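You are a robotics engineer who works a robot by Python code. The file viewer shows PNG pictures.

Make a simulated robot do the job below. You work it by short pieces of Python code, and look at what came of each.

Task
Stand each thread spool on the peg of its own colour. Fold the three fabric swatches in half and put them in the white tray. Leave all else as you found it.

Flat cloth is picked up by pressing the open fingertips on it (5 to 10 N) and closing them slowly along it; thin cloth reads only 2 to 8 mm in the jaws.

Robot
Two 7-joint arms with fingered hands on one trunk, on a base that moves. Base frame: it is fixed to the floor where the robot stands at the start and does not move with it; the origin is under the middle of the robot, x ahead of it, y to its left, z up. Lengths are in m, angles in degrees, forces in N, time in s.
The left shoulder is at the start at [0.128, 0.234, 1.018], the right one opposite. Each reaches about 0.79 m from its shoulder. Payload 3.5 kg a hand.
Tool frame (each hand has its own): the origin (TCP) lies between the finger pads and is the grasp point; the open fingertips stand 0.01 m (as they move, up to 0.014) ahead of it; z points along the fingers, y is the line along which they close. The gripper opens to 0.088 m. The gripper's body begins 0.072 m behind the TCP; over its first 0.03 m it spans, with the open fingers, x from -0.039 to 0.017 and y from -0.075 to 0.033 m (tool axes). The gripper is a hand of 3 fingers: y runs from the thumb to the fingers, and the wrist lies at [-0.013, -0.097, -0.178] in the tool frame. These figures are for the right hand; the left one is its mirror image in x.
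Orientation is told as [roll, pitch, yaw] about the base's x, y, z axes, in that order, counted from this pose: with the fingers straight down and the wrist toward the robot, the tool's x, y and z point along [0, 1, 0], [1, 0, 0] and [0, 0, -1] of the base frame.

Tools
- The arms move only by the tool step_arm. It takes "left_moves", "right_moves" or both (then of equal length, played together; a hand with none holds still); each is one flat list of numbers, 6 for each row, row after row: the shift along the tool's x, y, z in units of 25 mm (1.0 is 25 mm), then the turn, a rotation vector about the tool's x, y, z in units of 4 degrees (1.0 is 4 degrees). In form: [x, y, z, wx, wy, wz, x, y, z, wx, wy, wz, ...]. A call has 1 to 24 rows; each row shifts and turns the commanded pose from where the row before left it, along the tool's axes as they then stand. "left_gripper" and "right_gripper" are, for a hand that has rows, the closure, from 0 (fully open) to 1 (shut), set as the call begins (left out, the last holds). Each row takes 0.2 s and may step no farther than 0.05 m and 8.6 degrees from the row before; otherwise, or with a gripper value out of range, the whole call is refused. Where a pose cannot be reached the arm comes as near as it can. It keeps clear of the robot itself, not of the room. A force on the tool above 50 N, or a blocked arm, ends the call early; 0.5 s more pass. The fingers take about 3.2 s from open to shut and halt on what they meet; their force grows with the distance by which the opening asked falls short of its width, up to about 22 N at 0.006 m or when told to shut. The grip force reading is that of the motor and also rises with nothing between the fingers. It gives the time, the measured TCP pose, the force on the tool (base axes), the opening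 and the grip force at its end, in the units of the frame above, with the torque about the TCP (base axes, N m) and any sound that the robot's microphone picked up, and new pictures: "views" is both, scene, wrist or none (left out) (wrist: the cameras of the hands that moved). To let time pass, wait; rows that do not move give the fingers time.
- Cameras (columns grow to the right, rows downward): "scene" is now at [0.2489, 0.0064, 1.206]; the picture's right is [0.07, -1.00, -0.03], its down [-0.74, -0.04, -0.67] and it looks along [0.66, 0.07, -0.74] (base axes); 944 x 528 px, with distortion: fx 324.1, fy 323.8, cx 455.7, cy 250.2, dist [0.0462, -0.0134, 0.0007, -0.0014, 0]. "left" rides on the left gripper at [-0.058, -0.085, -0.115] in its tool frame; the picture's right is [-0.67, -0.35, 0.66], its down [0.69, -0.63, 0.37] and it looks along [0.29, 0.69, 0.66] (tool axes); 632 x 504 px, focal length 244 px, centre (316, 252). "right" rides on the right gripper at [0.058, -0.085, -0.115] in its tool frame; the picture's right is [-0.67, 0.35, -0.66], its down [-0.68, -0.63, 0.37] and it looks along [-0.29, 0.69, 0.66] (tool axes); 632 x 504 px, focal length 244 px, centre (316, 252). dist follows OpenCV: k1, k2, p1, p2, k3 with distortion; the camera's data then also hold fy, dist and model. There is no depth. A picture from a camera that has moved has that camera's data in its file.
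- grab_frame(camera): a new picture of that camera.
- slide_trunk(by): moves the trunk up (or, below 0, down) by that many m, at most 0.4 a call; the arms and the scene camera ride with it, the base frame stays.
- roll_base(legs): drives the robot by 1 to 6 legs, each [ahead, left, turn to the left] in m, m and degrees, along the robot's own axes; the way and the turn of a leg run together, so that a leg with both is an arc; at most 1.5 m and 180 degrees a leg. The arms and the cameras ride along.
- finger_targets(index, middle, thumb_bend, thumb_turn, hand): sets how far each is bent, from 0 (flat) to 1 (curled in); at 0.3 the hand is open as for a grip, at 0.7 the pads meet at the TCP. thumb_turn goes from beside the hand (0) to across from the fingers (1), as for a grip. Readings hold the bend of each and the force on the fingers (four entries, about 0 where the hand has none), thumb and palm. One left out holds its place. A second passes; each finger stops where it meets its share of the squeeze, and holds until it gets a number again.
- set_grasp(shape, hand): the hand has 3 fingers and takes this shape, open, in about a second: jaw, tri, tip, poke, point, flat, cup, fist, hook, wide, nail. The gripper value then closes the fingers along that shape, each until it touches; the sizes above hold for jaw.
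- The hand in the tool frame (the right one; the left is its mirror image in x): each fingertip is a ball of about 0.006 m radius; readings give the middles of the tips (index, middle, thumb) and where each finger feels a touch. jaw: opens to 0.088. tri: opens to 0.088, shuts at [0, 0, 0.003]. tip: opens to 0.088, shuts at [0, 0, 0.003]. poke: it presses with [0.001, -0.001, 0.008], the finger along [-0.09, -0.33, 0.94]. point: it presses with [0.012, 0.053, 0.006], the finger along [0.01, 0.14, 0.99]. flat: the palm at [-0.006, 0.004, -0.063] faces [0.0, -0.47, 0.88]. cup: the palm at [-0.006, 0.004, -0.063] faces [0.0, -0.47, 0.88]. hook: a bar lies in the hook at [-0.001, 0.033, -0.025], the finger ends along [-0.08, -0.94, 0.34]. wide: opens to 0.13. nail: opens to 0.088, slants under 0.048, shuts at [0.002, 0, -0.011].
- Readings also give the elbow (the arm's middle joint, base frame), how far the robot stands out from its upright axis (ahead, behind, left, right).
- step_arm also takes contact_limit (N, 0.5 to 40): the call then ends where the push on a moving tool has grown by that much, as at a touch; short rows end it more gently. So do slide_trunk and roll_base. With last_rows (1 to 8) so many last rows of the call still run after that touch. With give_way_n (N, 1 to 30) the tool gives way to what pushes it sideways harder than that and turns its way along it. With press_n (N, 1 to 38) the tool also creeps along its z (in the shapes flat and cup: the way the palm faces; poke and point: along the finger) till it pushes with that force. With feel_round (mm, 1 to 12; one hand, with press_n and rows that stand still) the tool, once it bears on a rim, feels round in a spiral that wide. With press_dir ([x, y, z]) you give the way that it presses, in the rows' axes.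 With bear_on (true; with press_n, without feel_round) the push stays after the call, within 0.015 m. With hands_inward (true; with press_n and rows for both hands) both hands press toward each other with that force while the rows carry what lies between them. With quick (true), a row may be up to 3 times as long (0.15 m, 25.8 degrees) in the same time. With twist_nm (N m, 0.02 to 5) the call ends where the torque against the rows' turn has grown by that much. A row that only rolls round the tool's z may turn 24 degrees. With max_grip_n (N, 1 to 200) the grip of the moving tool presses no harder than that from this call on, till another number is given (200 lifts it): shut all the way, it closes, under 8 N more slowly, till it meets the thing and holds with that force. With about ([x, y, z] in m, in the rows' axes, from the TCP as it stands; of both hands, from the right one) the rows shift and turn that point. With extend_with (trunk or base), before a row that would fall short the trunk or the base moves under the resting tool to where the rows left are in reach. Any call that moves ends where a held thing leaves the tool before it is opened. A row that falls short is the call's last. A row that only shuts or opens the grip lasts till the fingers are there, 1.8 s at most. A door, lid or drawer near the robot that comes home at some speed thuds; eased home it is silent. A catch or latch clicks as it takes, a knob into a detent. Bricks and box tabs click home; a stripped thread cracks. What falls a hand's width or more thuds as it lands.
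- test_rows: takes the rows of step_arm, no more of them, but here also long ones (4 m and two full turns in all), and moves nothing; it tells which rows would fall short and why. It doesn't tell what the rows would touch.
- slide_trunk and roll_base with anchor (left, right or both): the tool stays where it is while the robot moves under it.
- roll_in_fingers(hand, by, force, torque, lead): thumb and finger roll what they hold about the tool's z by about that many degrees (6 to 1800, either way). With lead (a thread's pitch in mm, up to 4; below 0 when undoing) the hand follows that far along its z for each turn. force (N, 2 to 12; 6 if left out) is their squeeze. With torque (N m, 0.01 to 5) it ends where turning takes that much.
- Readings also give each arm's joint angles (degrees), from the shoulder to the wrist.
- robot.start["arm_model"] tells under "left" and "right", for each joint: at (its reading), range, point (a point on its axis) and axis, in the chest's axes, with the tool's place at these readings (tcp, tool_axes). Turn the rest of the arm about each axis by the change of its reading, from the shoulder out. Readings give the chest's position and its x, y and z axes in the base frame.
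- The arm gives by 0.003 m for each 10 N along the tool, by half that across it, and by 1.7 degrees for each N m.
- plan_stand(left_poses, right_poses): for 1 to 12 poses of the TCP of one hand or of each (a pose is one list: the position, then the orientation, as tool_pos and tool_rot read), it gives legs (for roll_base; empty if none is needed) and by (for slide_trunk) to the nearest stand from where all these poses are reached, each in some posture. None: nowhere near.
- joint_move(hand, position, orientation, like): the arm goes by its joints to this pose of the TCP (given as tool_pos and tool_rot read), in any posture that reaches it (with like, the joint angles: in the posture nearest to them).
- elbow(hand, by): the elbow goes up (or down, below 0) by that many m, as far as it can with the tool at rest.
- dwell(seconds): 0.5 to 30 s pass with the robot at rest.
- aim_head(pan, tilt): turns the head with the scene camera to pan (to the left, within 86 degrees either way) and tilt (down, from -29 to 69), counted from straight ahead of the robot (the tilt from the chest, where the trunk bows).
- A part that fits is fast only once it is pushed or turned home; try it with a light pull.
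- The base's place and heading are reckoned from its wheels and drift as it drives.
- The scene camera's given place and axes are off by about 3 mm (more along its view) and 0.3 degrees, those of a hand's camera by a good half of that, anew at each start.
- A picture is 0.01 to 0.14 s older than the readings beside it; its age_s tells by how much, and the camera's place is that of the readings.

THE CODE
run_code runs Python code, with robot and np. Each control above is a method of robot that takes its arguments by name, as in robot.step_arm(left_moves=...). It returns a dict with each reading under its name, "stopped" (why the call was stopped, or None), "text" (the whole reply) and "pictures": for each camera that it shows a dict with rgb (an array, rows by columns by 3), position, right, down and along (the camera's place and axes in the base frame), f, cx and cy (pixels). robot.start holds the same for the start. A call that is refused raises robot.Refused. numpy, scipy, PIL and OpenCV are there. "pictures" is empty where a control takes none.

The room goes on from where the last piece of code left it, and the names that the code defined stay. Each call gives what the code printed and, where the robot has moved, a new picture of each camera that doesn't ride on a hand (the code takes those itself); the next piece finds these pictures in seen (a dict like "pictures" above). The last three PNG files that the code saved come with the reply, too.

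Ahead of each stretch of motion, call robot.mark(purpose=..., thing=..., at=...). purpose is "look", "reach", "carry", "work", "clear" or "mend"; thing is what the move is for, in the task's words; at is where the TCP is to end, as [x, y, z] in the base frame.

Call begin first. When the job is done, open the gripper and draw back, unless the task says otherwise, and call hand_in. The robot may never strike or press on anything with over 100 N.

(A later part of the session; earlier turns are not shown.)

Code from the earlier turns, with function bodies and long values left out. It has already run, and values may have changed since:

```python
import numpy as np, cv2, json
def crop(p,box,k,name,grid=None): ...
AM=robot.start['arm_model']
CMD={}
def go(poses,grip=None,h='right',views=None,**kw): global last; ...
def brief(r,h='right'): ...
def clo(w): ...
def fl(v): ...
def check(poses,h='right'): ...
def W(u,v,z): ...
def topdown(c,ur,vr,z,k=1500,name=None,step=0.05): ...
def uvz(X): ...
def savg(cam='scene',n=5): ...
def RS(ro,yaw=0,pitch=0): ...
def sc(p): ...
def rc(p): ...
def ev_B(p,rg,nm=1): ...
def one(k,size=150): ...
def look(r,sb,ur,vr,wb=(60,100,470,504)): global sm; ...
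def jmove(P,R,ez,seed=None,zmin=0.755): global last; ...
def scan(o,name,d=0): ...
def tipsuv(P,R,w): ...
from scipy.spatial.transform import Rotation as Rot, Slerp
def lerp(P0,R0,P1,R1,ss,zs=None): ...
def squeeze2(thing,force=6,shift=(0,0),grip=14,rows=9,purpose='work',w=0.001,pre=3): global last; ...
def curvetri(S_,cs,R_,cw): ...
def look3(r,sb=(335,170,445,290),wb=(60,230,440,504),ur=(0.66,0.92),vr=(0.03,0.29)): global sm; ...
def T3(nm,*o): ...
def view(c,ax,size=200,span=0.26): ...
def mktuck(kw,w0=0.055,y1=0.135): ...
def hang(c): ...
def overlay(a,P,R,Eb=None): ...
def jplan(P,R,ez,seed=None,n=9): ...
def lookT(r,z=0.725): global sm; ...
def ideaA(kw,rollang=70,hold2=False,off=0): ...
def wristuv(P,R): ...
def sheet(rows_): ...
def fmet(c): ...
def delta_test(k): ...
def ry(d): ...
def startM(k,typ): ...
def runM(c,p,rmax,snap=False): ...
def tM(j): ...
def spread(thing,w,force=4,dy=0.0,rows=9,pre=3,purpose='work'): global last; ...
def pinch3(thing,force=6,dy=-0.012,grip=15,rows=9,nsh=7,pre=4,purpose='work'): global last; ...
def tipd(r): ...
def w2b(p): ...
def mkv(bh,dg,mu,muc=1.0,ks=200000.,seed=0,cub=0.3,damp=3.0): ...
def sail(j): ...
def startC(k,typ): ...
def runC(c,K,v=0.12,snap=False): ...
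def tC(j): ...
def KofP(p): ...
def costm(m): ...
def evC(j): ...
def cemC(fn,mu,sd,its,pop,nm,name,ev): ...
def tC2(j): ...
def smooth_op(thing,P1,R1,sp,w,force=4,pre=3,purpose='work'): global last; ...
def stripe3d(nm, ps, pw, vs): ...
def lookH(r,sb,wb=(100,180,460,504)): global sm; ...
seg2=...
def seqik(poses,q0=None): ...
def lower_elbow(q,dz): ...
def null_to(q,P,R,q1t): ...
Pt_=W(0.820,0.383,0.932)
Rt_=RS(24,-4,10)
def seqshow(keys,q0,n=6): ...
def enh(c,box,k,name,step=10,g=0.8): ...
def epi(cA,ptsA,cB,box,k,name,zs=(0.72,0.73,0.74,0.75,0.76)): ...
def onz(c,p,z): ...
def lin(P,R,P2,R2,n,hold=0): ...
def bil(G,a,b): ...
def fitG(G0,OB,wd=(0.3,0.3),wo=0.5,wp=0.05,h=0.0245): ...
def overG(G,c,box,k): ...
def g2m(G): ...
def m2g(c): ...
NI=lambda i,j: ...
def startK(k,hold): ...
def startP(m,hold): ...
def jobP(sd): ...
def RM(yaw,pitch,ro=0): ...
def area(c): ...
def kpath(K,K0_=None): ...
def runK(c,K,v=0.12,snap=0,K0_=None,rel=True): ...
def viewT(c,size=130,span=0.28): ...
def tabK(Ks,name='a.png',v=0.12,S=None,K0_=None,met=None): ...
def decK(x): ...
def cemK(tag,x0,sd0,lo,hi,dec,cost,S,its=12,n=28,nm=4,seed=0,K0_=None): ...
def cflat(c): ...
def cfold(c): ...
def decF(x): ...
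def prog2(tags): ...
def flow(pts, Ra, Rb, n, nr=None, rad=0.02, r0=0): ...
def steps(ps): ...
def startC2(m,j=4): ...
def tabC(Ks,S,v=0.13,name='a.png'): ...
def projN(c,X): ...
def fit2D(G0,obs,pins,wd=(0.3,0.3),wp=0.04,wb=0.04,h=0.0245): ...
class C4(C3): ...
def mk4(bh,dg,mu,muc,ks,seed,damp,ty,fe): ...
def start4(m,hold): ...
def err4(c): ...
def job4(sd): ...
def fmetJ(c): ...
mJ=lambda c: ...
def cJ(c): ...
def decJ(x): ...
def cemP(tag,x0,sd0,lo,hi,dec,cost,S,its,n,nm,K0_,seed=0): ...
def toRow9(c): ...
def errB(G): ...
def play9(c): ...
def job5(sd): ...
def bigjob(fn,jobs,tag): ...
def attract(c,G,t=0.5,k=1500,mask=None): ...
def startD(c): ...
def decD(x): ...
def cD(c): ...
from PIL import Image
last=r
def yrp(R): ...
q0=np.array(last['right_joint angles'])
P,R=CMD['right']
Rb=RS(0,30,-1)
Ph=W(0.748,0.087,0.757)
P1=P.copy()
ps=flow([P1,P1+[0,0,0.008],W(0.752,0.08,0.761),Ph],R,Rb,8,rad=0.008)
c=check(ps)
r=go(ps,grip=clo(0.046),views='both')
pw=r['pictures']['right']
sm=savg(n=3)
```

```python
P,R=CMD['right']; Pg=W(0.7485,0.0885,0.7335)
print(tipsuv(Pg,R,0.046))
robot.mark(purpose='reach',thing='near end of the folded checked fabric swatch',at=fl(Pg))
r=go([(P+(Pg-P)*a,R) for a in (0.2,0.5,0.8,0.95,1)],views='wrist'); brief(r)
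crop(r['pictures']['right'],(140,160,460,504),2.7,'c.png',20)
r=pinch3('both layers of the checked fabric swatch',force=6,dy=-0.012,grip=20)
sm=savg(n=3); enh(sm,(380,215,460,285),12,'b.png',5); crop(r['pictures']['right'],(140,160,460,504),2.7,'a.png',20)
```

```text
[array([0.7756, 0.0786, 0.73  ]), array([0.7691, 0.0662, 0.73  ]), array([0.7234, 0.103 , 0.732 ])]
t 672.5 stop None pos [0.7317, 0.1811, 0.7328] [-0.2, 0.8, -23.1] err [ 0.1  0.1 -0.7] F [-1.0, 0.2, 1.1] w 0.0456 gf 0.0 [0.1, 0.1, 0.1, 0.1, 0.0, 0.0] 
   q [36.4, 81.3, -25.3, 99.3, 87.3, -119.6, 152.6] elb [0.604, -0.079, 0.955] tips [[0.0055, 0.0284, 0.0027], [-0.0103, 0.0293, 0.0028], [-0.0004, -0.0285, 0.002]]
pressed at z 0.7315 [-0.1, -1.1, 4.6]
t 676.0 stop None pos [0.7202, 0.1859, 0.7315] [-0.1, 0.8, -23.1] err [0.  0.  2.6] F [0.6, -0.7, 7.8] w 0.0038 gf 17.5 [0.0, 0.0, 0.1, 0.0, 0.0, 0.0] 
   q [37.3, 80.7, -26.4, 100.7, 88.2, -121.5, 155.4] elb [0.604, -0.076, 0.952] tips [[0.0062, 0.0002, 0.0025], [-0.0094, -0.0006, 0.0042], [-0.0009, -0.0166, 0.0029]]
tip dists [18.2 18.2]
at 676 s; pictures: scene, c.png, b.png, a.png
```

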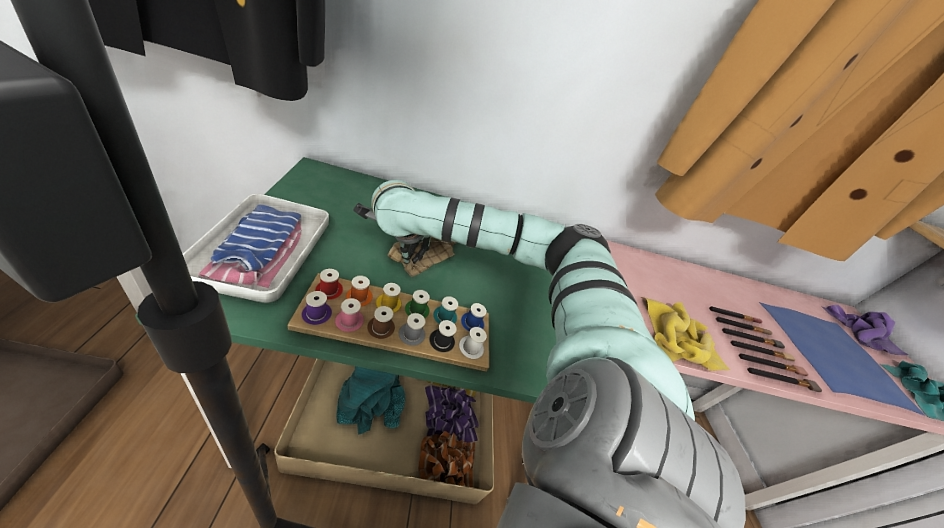

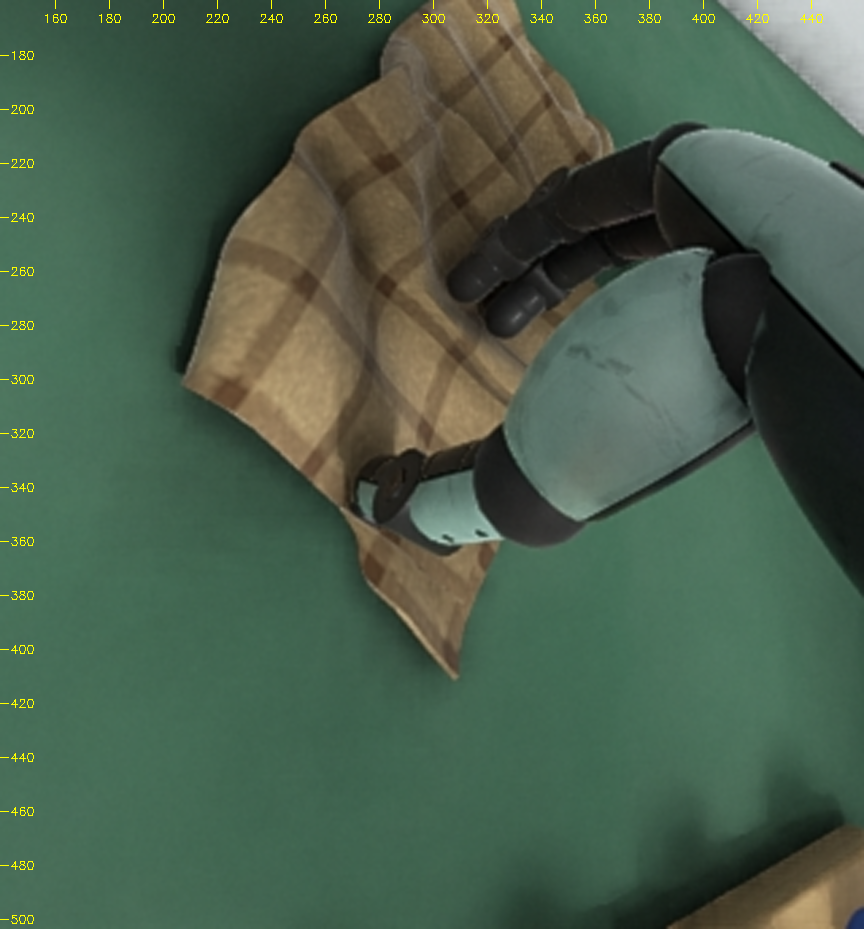

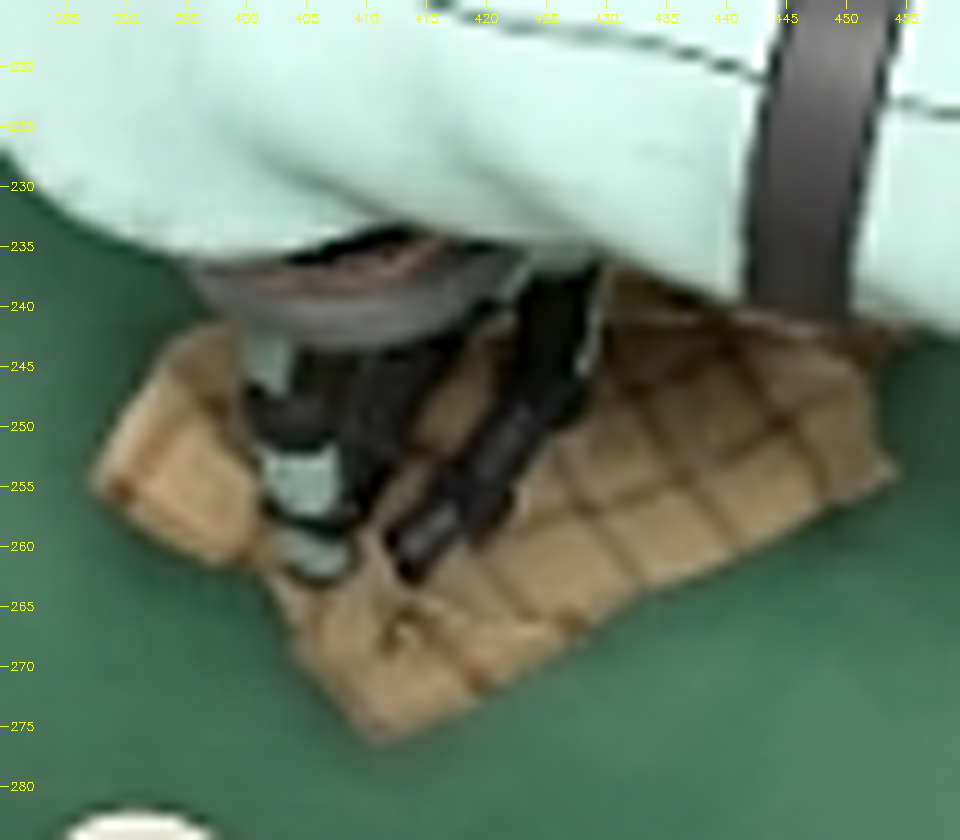

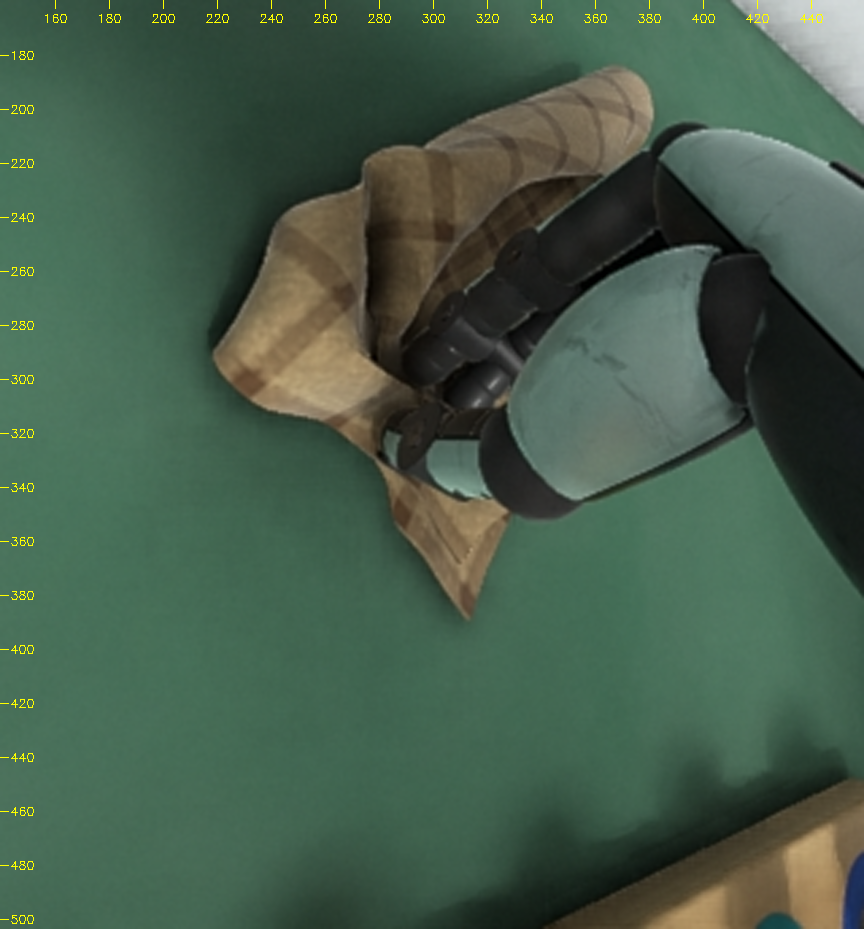

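```python
pw=r['pictures']['right']
topdown(rc(pw),(0.66,0.92),(-0.06,0.18),0.724,3500,'c.png',step=0.025)
topdown(sc(sm),(0.66,0.92),(-0.06,0.18),0.724,3500,'b.png',step=0.025)
enh(pw,(200,170,400,400),4.3,'a.png',10)
```

```text
at 676 s; pictures: c.png, b.png, a.png
```

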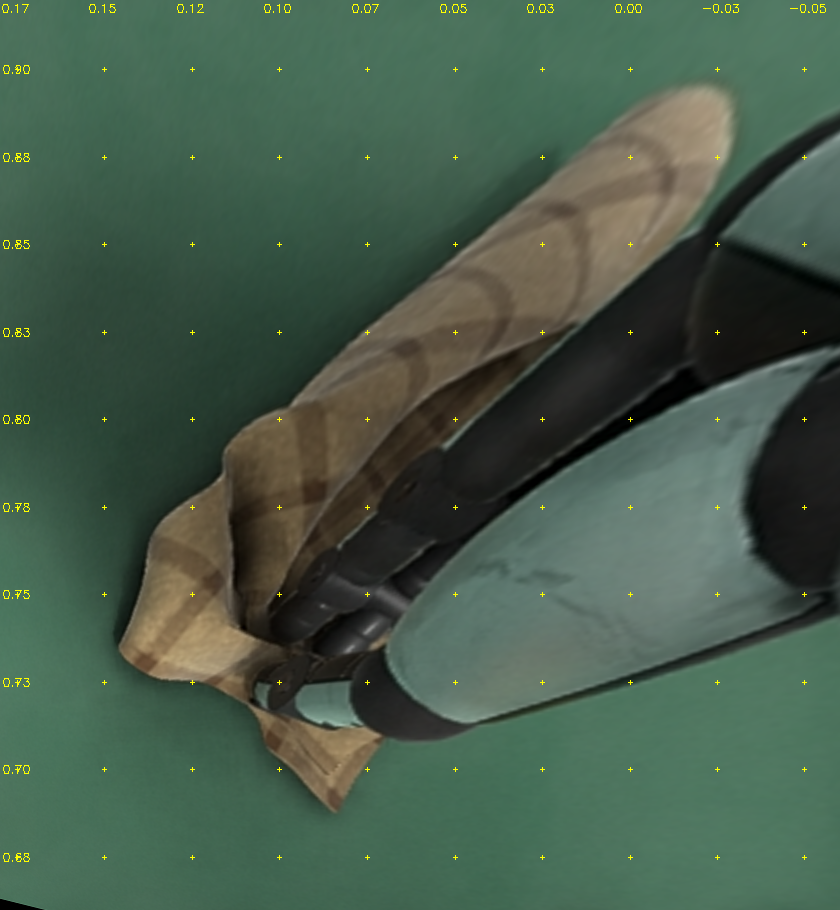

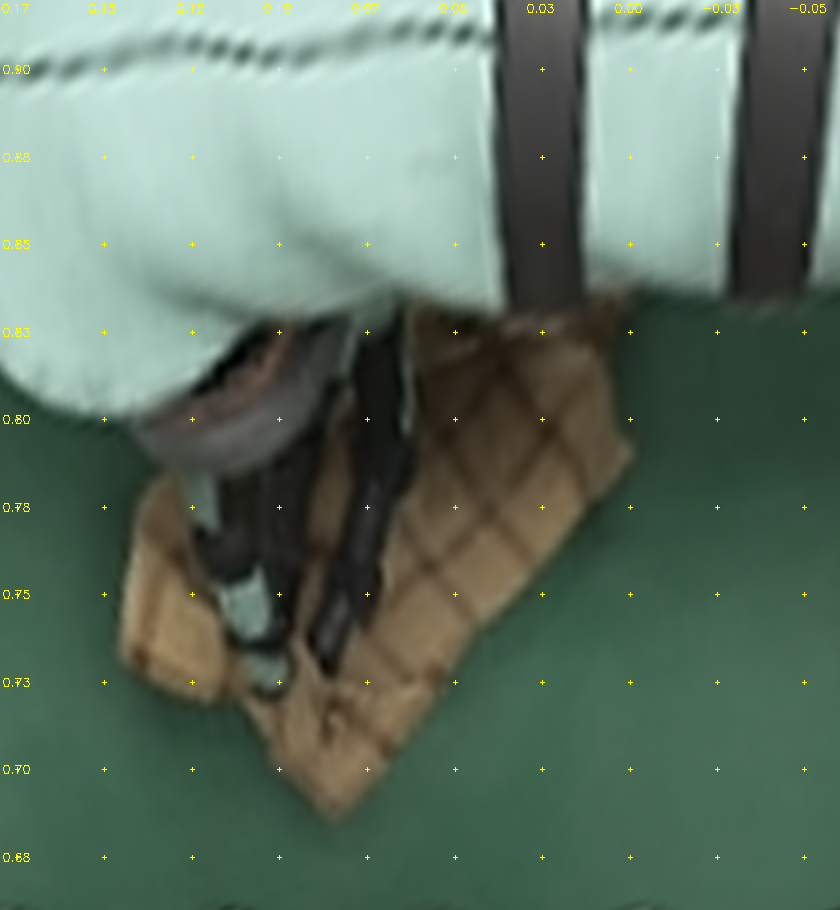

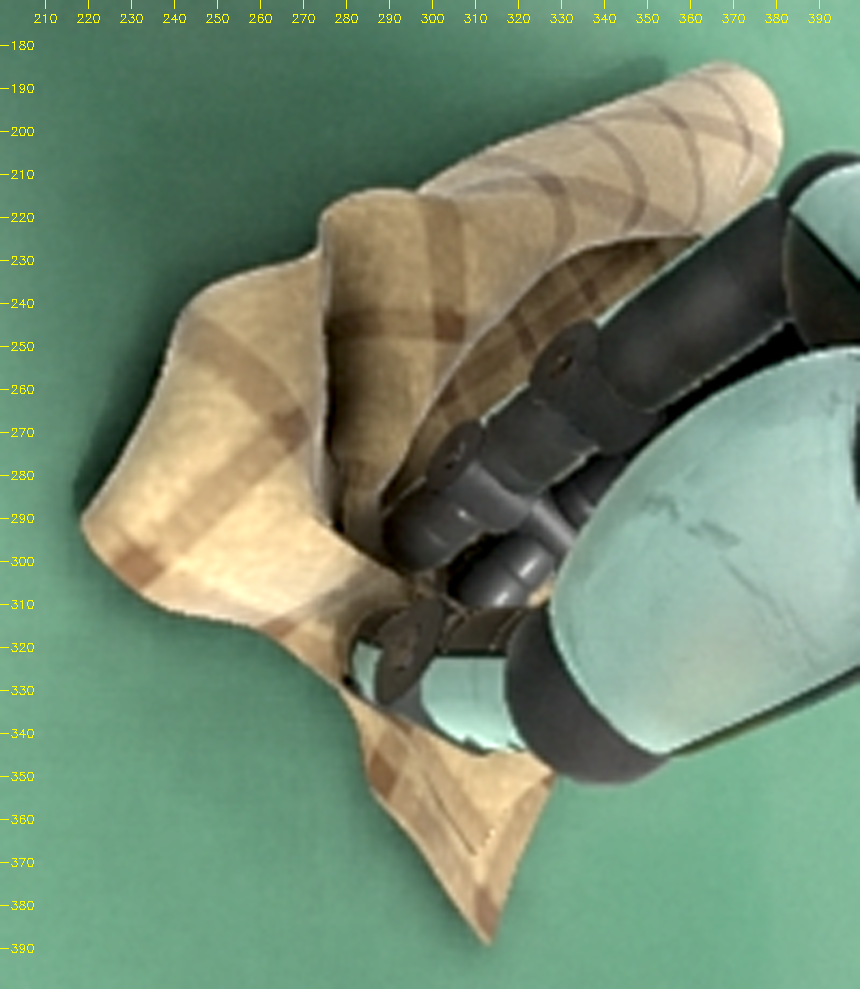

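```python
P,R=CMD['right']; print(uvz(P))
P2=P+R[:,1]*0.012; P2[2]=0.762
robot.mark(purpose='carry',thing='folded checked fabric swatch',at=fl(P2))
r=go([(P+(P2-P)*a,R) for a in (0.08,0.22,0.42,0.64,0.85,1)],views='both'); brief(r); tipd(r)
pw=r['pictures']['right']
sm=savg(n=3); enh(sm,(380,215,470,290),11,'b.png',5); crop(pw,(140,160,460,504),2.7,'a.png',20)
Image.fromarray(robot.grab_frame(camera='left')['pictures']['left']['rgb']).save('c.png')
```

```text
[0.7377 0.0948 0.7289]
t 678.0 stop None pos [0.7322, 0.1811, 0.7618] [-0.1, 0.8, -23.1] err [ 0.9 -0.1 -0.2] F [0.2, -0.8, -1.2] w 0.0 gf 20.1 [0.1, 0.1, 0.1, 0.0, 0.0, 0.1] 
   q [38.0, 84.6, -24.5, 100.8, 92.3, -122.2, 153.5] elb [0.606, -0.081, 0.974] tips [[0.0062, -0.0013, 0.0017], [-0.0089, -0.0022, 0.0028], [-0.0003, -0.0105, 0.0012]]
tip dists [11.3 12.1]
at 678 s; pictures: scene, b.png, a.png, c.png
```

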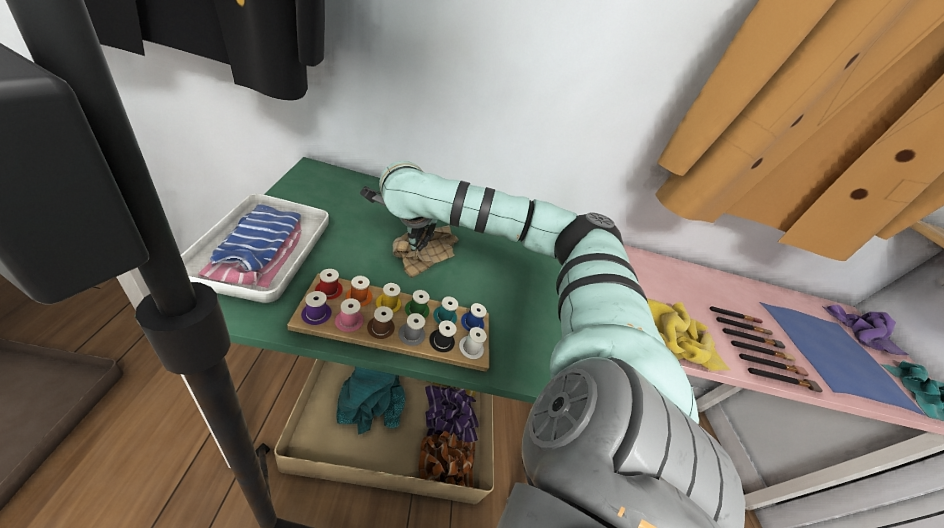

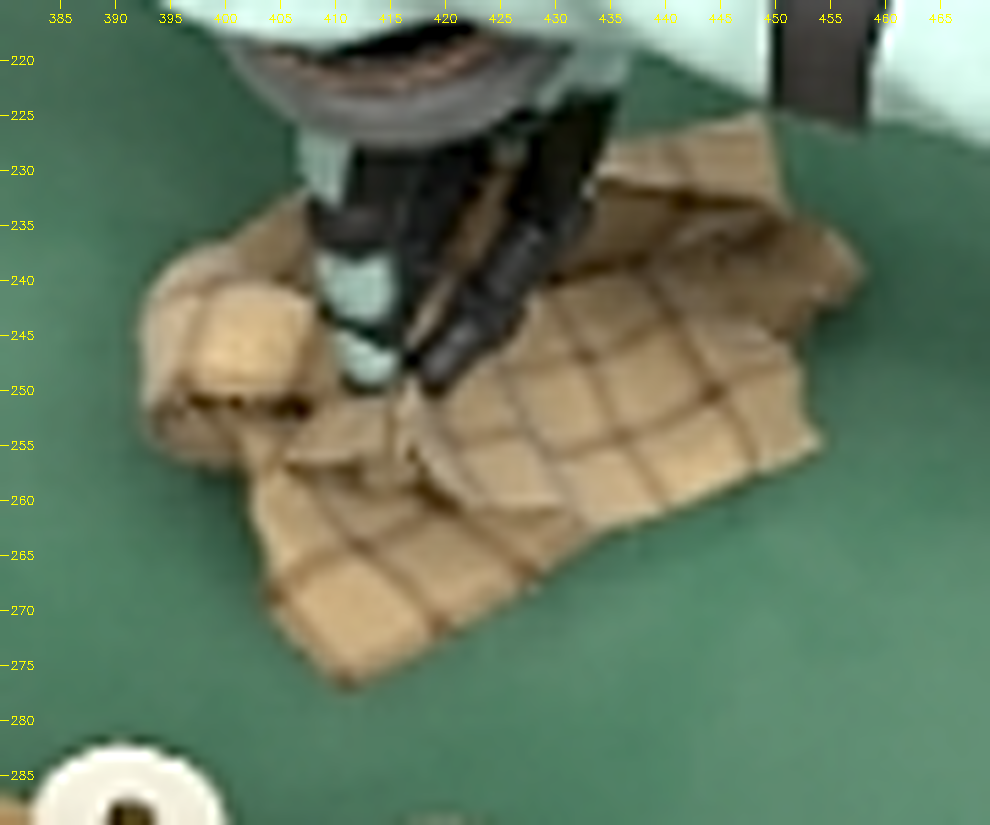

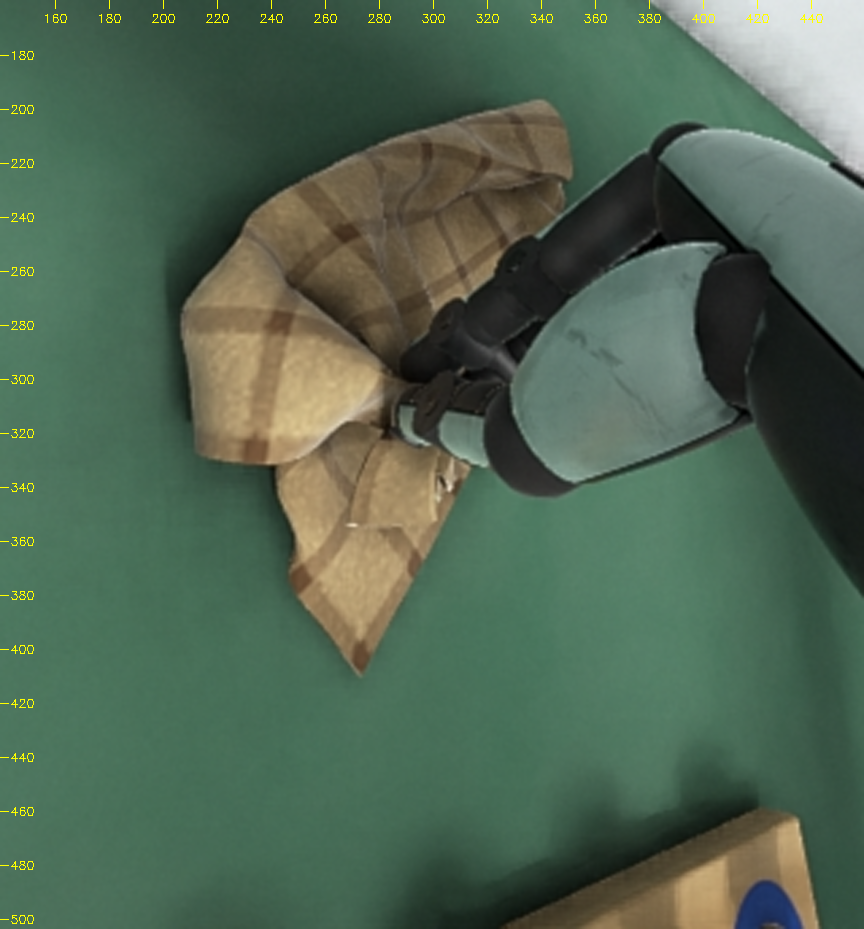

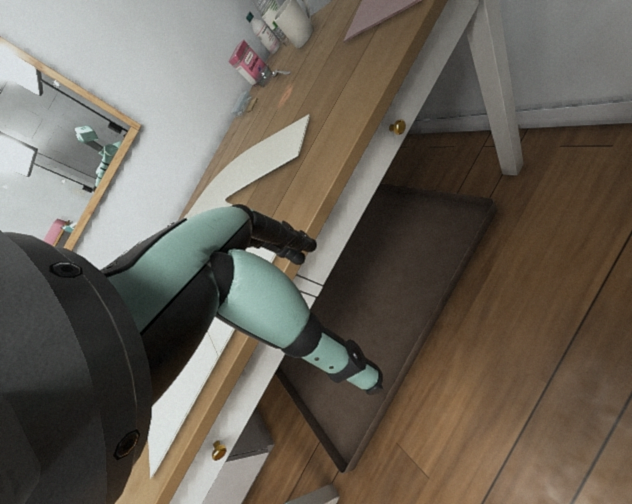

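```python
cw=rc(pw); cs=sc(sm)
T3('top near corner',(cw,(269,353.5)),(cs,(405,257)))
T3('top row1 edge',(cw,(301,353)),(cs,(415,257)))
T3('bottom corner',(cw,(273,409)),(cs,(411,277.3)))
T3('spine near col3',(cw,(234,327)),(cs,(398,251)))
T3('far tube a',(cw,(341,197)),(cs,(449,225)))
T3('far tube b',(cw,(351,225)),(cs,(450.5,233)))
for nm,p in (('top far corner',(454.3,254.7)),('row7',(448.5,258)),('row6',(440,261)),('row5',(432,262.5)),('row4',(421,261)),('bottom far corner',(458,239))): print(nm,onz(cs,p,0.724))
enh(pw,(200,185,370,415),4.3,'a.png',10)
topdown(cw,(0.66,0.92),(-0.06,0.18),0.724,3500,'c.png',step=0.025)
topdown(cs,(0.66,0.92),(-0.06,0.18),0.724,3500,'b.png',step=0.025)
```

```text
top near corner [0.7173 0.1051 0.7461] [3.4 0.9]
top row1 edge [0.718  0.0856 0.7517] [1.7 0.5]
bottom corner [0.6877 0.0833 0.7203] [0.9 0.2]
spine near col3 [0.7315 0.1244 0.7432] [0.2 0. ]
far tube a [0.8731 0.0245 0.7426] [0.4 0.1]
far tube b [0.8383 0.0181 0.7463] [0.9 0.4]
top far corner [ 0.7879 -0.0011]
row7 [0.7714 0.0115]
row6 [0.7543 0.0298]
row5 [0.743  0.0469]
row4 [0.7391 0.0714]
bottom far corner [ 0.8501 -0.0057]
at 678 s; pictures: a.png, c.png, b.png
```

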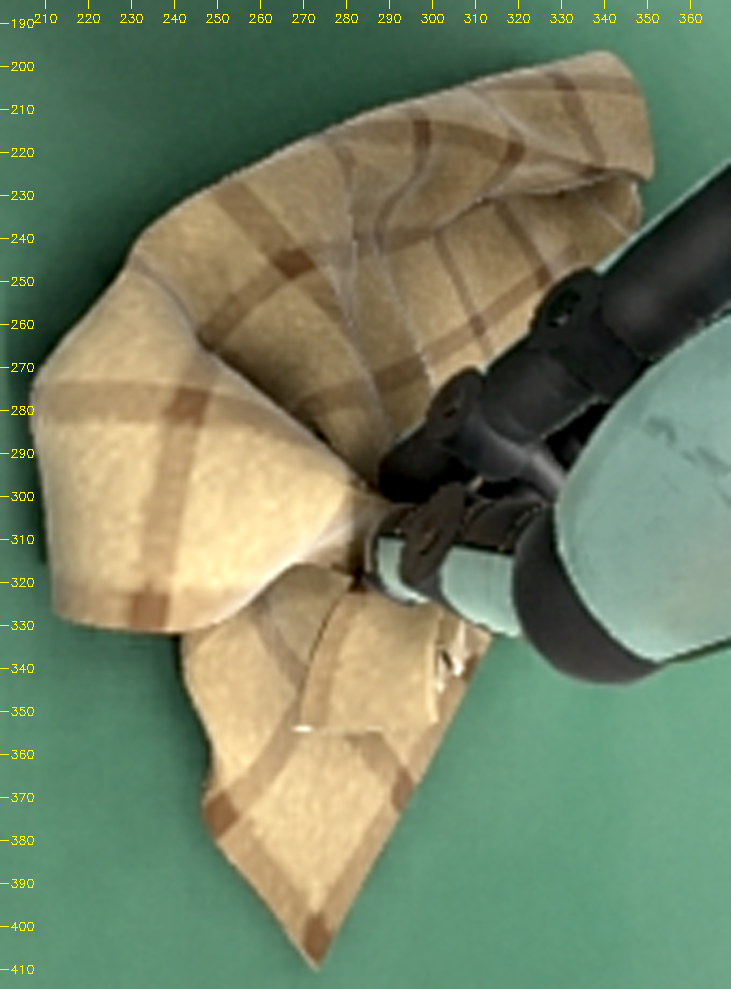

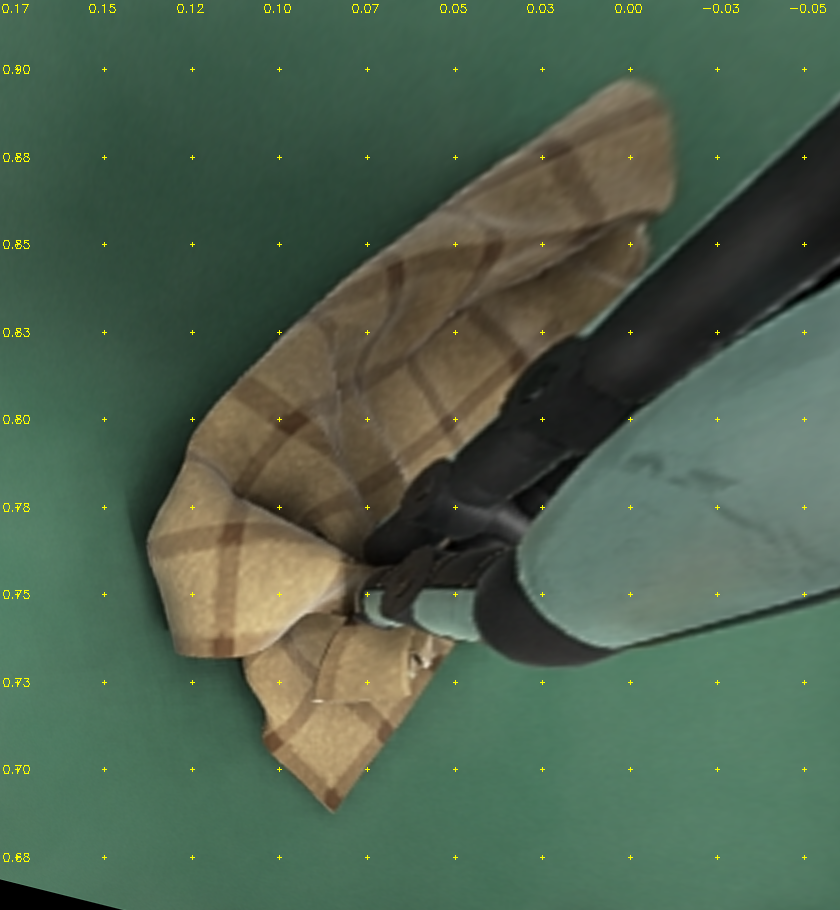

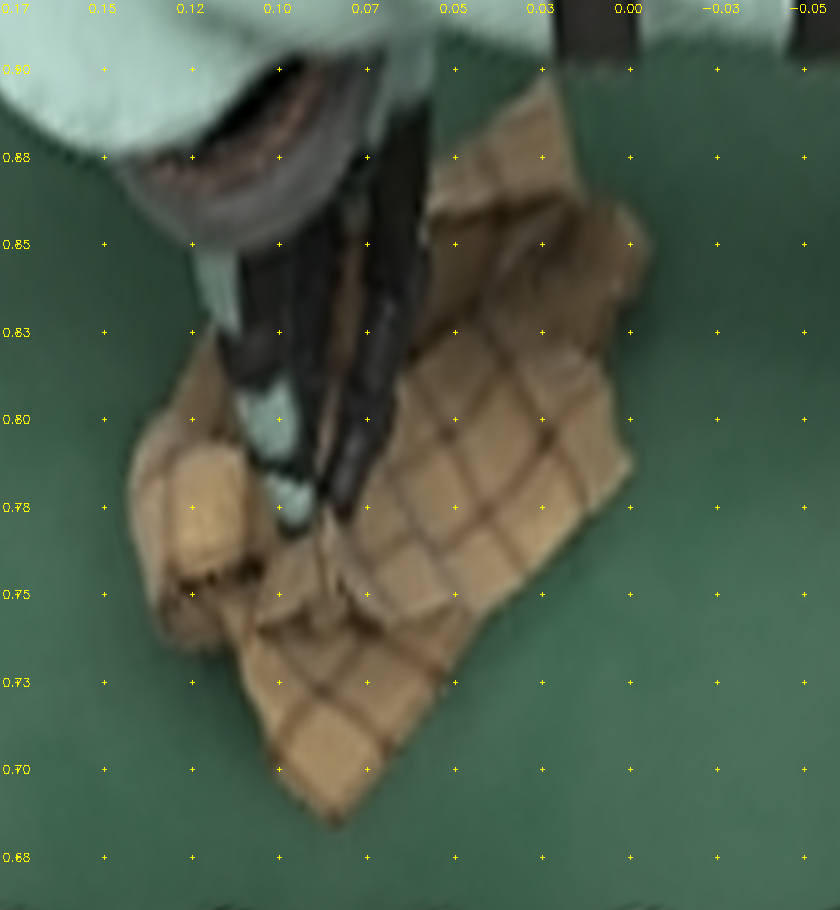

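```python
P,R=CMD['right']; Pg=W(0.741,0.091,0.7335)
robot.mark(purpose='mend',thing='lay the top layer of the checked fabric swatch back',at=fl(Pg))
r=go([(P+(Pg-P)*a,R) for a in (0.12,0.35,0.62,0.85,1)],views='wrist'); brief(r)
crop(r['pictures']['right'],(140,160,460,504),2.7,'c.png',20)
r=spread('smooth the top layer of the checked fabric swatch back',w=0.062,force=3,dy=0.029,rows=12,pre=2,purpose='mend')
pw=r['pictures']['right']
sm=savg(n=3); enh(sm,(380,215,470,290),11,'b.png',5); crop(pw,(140,160,460,504),2.7,'a.png',20)
```

```text
t 679.5 stop None pos [0.7242, 0.1829, 0.7348] [-0.1, 0.7, -23.1] err [0.3 0.3 1.3] F [0.3, 1.4, 3.1] w 0.0 gf 20.4 [0.0, 0.0, 0.0, 0.0, 0.0, 0.1] 
   q [37.1, 81.8, -26.3, 100.7, 88.5, -120.6, 154.7] elb [0.604, -0.078, 0.958] tips [[0.0062, -0.0013, 0.0017], [-0.0089, -0.0022, 0.0028], [-0.0003, -0.0105, 0.0012]]
pressed at z 0.7348 [0.1, 1.8, 3.0]
t 682.9 stop None pos [0.7505, 0.1714, 0.7315] [-0.2, 0.4, -23.1] err [0.  0.  1.3] F [-3.0, -0.9, 3.8] w 0.0617 gf 0.0 [0.0, 0.0, 0.0, 0.0, 0.0, 0.1] 
   q [35.0, 82.4, -24.7, 96.3, 84.8, -115.0, 147.7] elb [0.604, -0.084, 0.959] tips [[0.0048, 0.0368, 0.0033], [-0.0095, 0.0351, 0.0027], [0.0002, -0.0387, 0.0017]]
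at 683 s; pictures: scene, c.png, b.png, a.png
```

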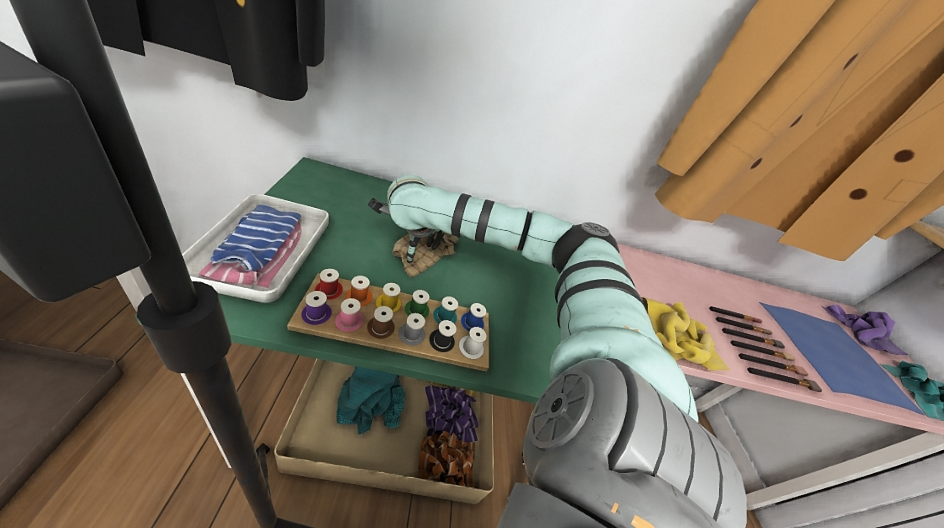

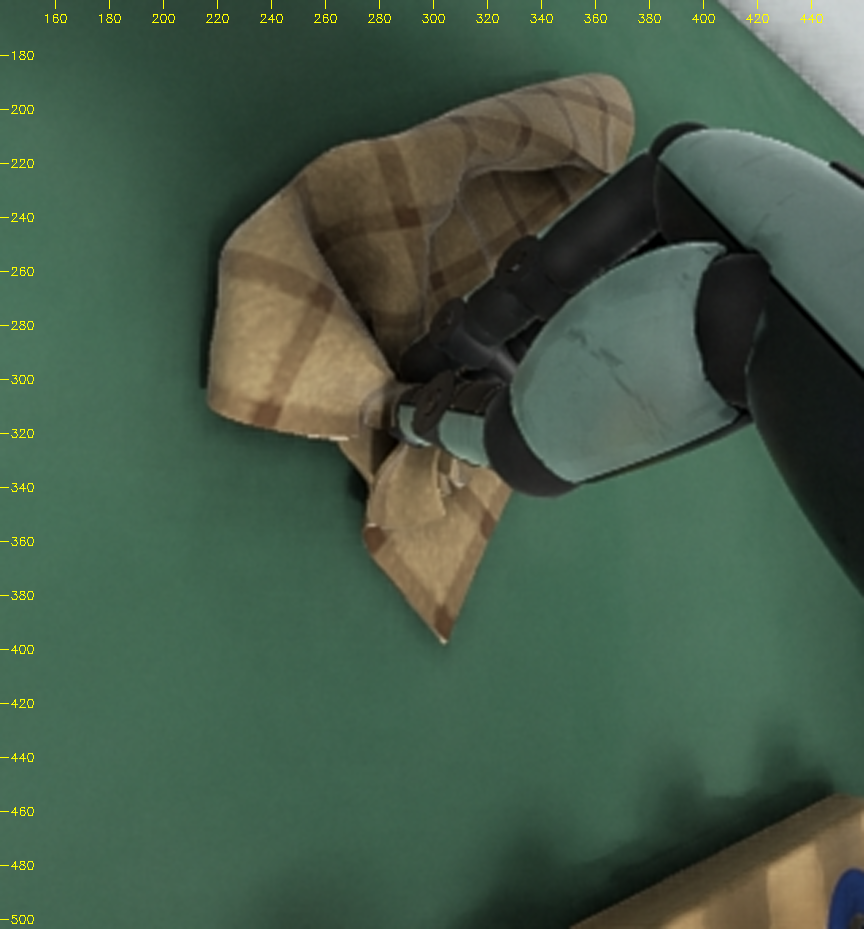

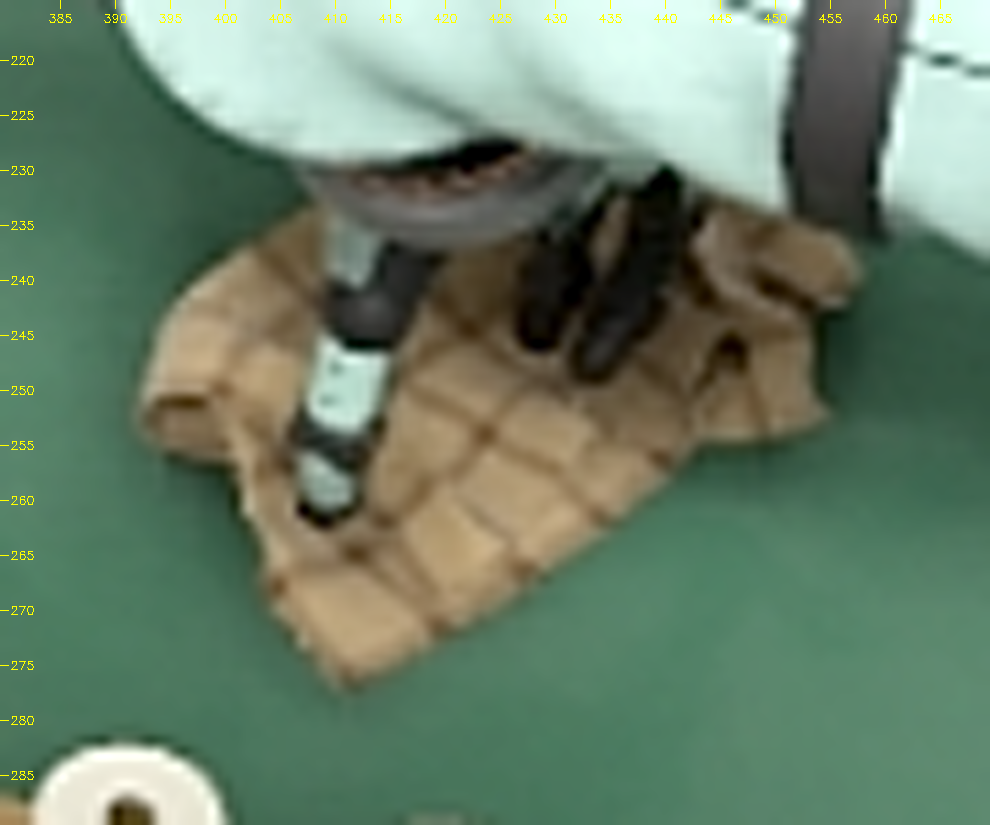

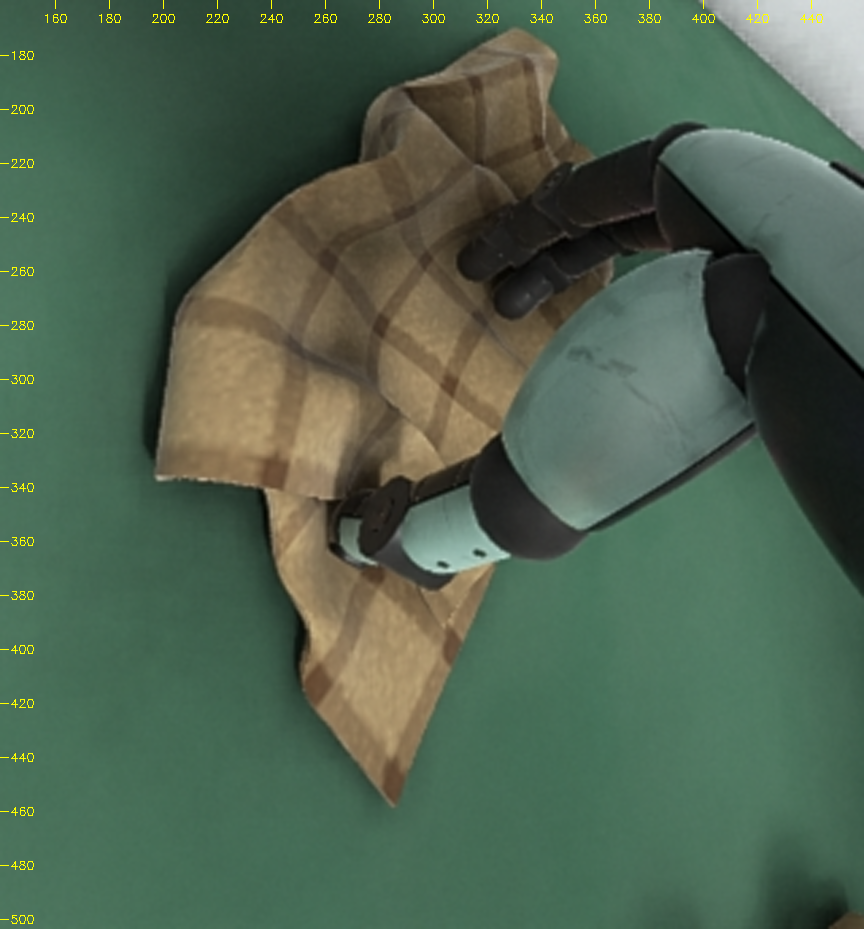

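```python
cw=rc(pw); cs=sc(sm)
topdown(cw,(0.66,0.92),(-0.06,0.18),0.724,3500,'c.png',step=0.025)
topdown(cs,(0.66,0.92),(-0.06,0.18),0.724,3500,'b.png',step=0.025)
print(tipsuv(*CMD['right'],0.062))
```

```text
[array([0.8001, 0.0627, 0.7266]), array([0.7935, 0.0503, 0.7266]), array([0.7339, 0.0951, 0.7289])]
at 683 s; pictures: c.png, b.png
```

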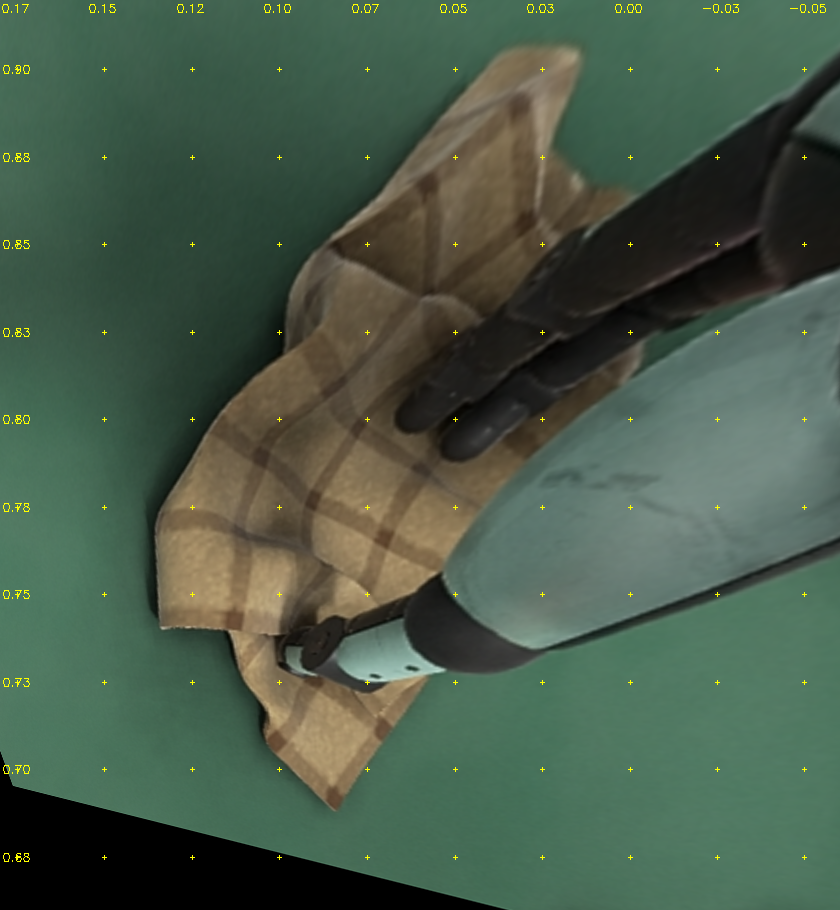

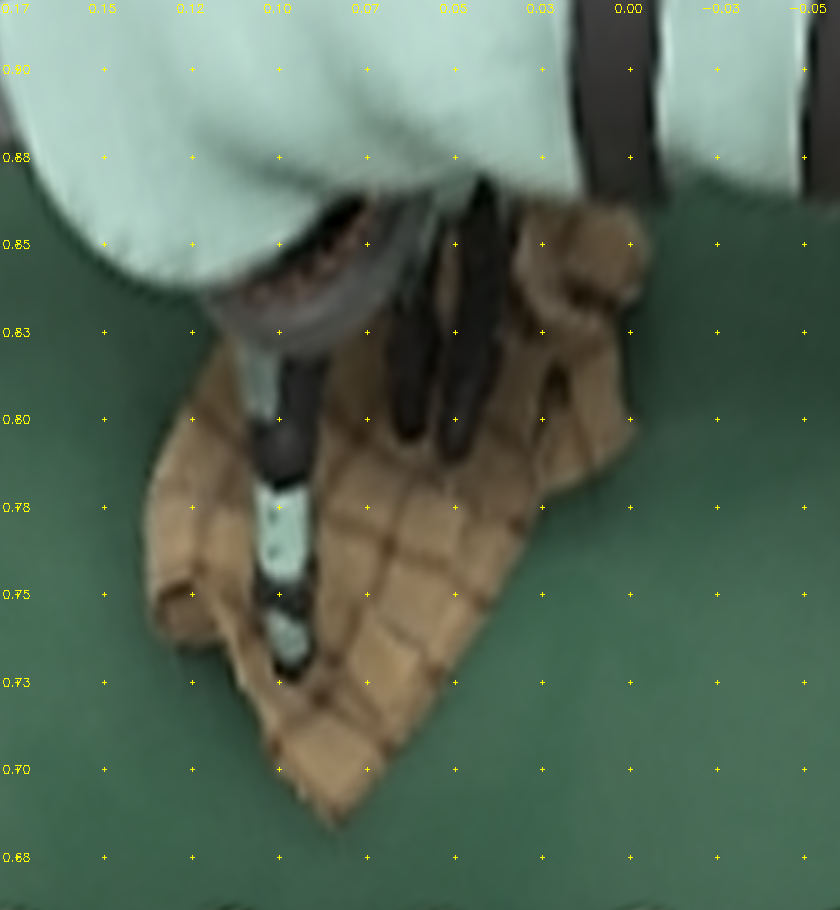

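```python
P,R=CMD['right']; Rb=RS(0,36,0); Ph=W(0.788,0.030,0.782)
robot.mark(purpose='mend',thing='far corner of the checked fabric swatch',at=fl(Ph))
P1=P.copy(); P1[2]=0.775
ps=flow([P,P1,W(0.78,0.045,0.785),Ph],R,Rb,12,rad=0.012,r0=4); c=check(ps); print(c[0],c[4],c[2][:,2].min())
r=go(ps,views='both'); brief(r)
pw=r['pictures']['right']
sm=savg(n=3); enh(sm,(380,205,470,285),11,'b.png',5); enh(pw,(70,170,340,504),3,'a.png',20)
topdown(rc(pw),(0.66,0.92),(-0.06,0.18),0.724,3500,'c.png',step=0.025)
```

```text
23.438777522291446 every row is in reach 0.9615418157621756
t 686.0 stop None pos [0.7788, 0.1276, 0.7811] [0.0, 0.0, -28.9] err [ 0.7 -0.3 -0.9] F [0.8, 0.0, -1.2] w 0.06 gf 0.1 [0.0, 0.0, 0.0, 0.1, 0.1, 0.1] 
   q [28.9, 94.0, -19.9, 96.3, 93.4, -111.6, 147.0] elb [0.602, -0.11, 1.015] tips [[0.0055, 0.0367, 0.003], [-0.0089, 0.0372, 0.0033], [0.0002, -0.0387, 0.0017]]
at 686 s; pictures: scene, b.png, a.png, c.png
```

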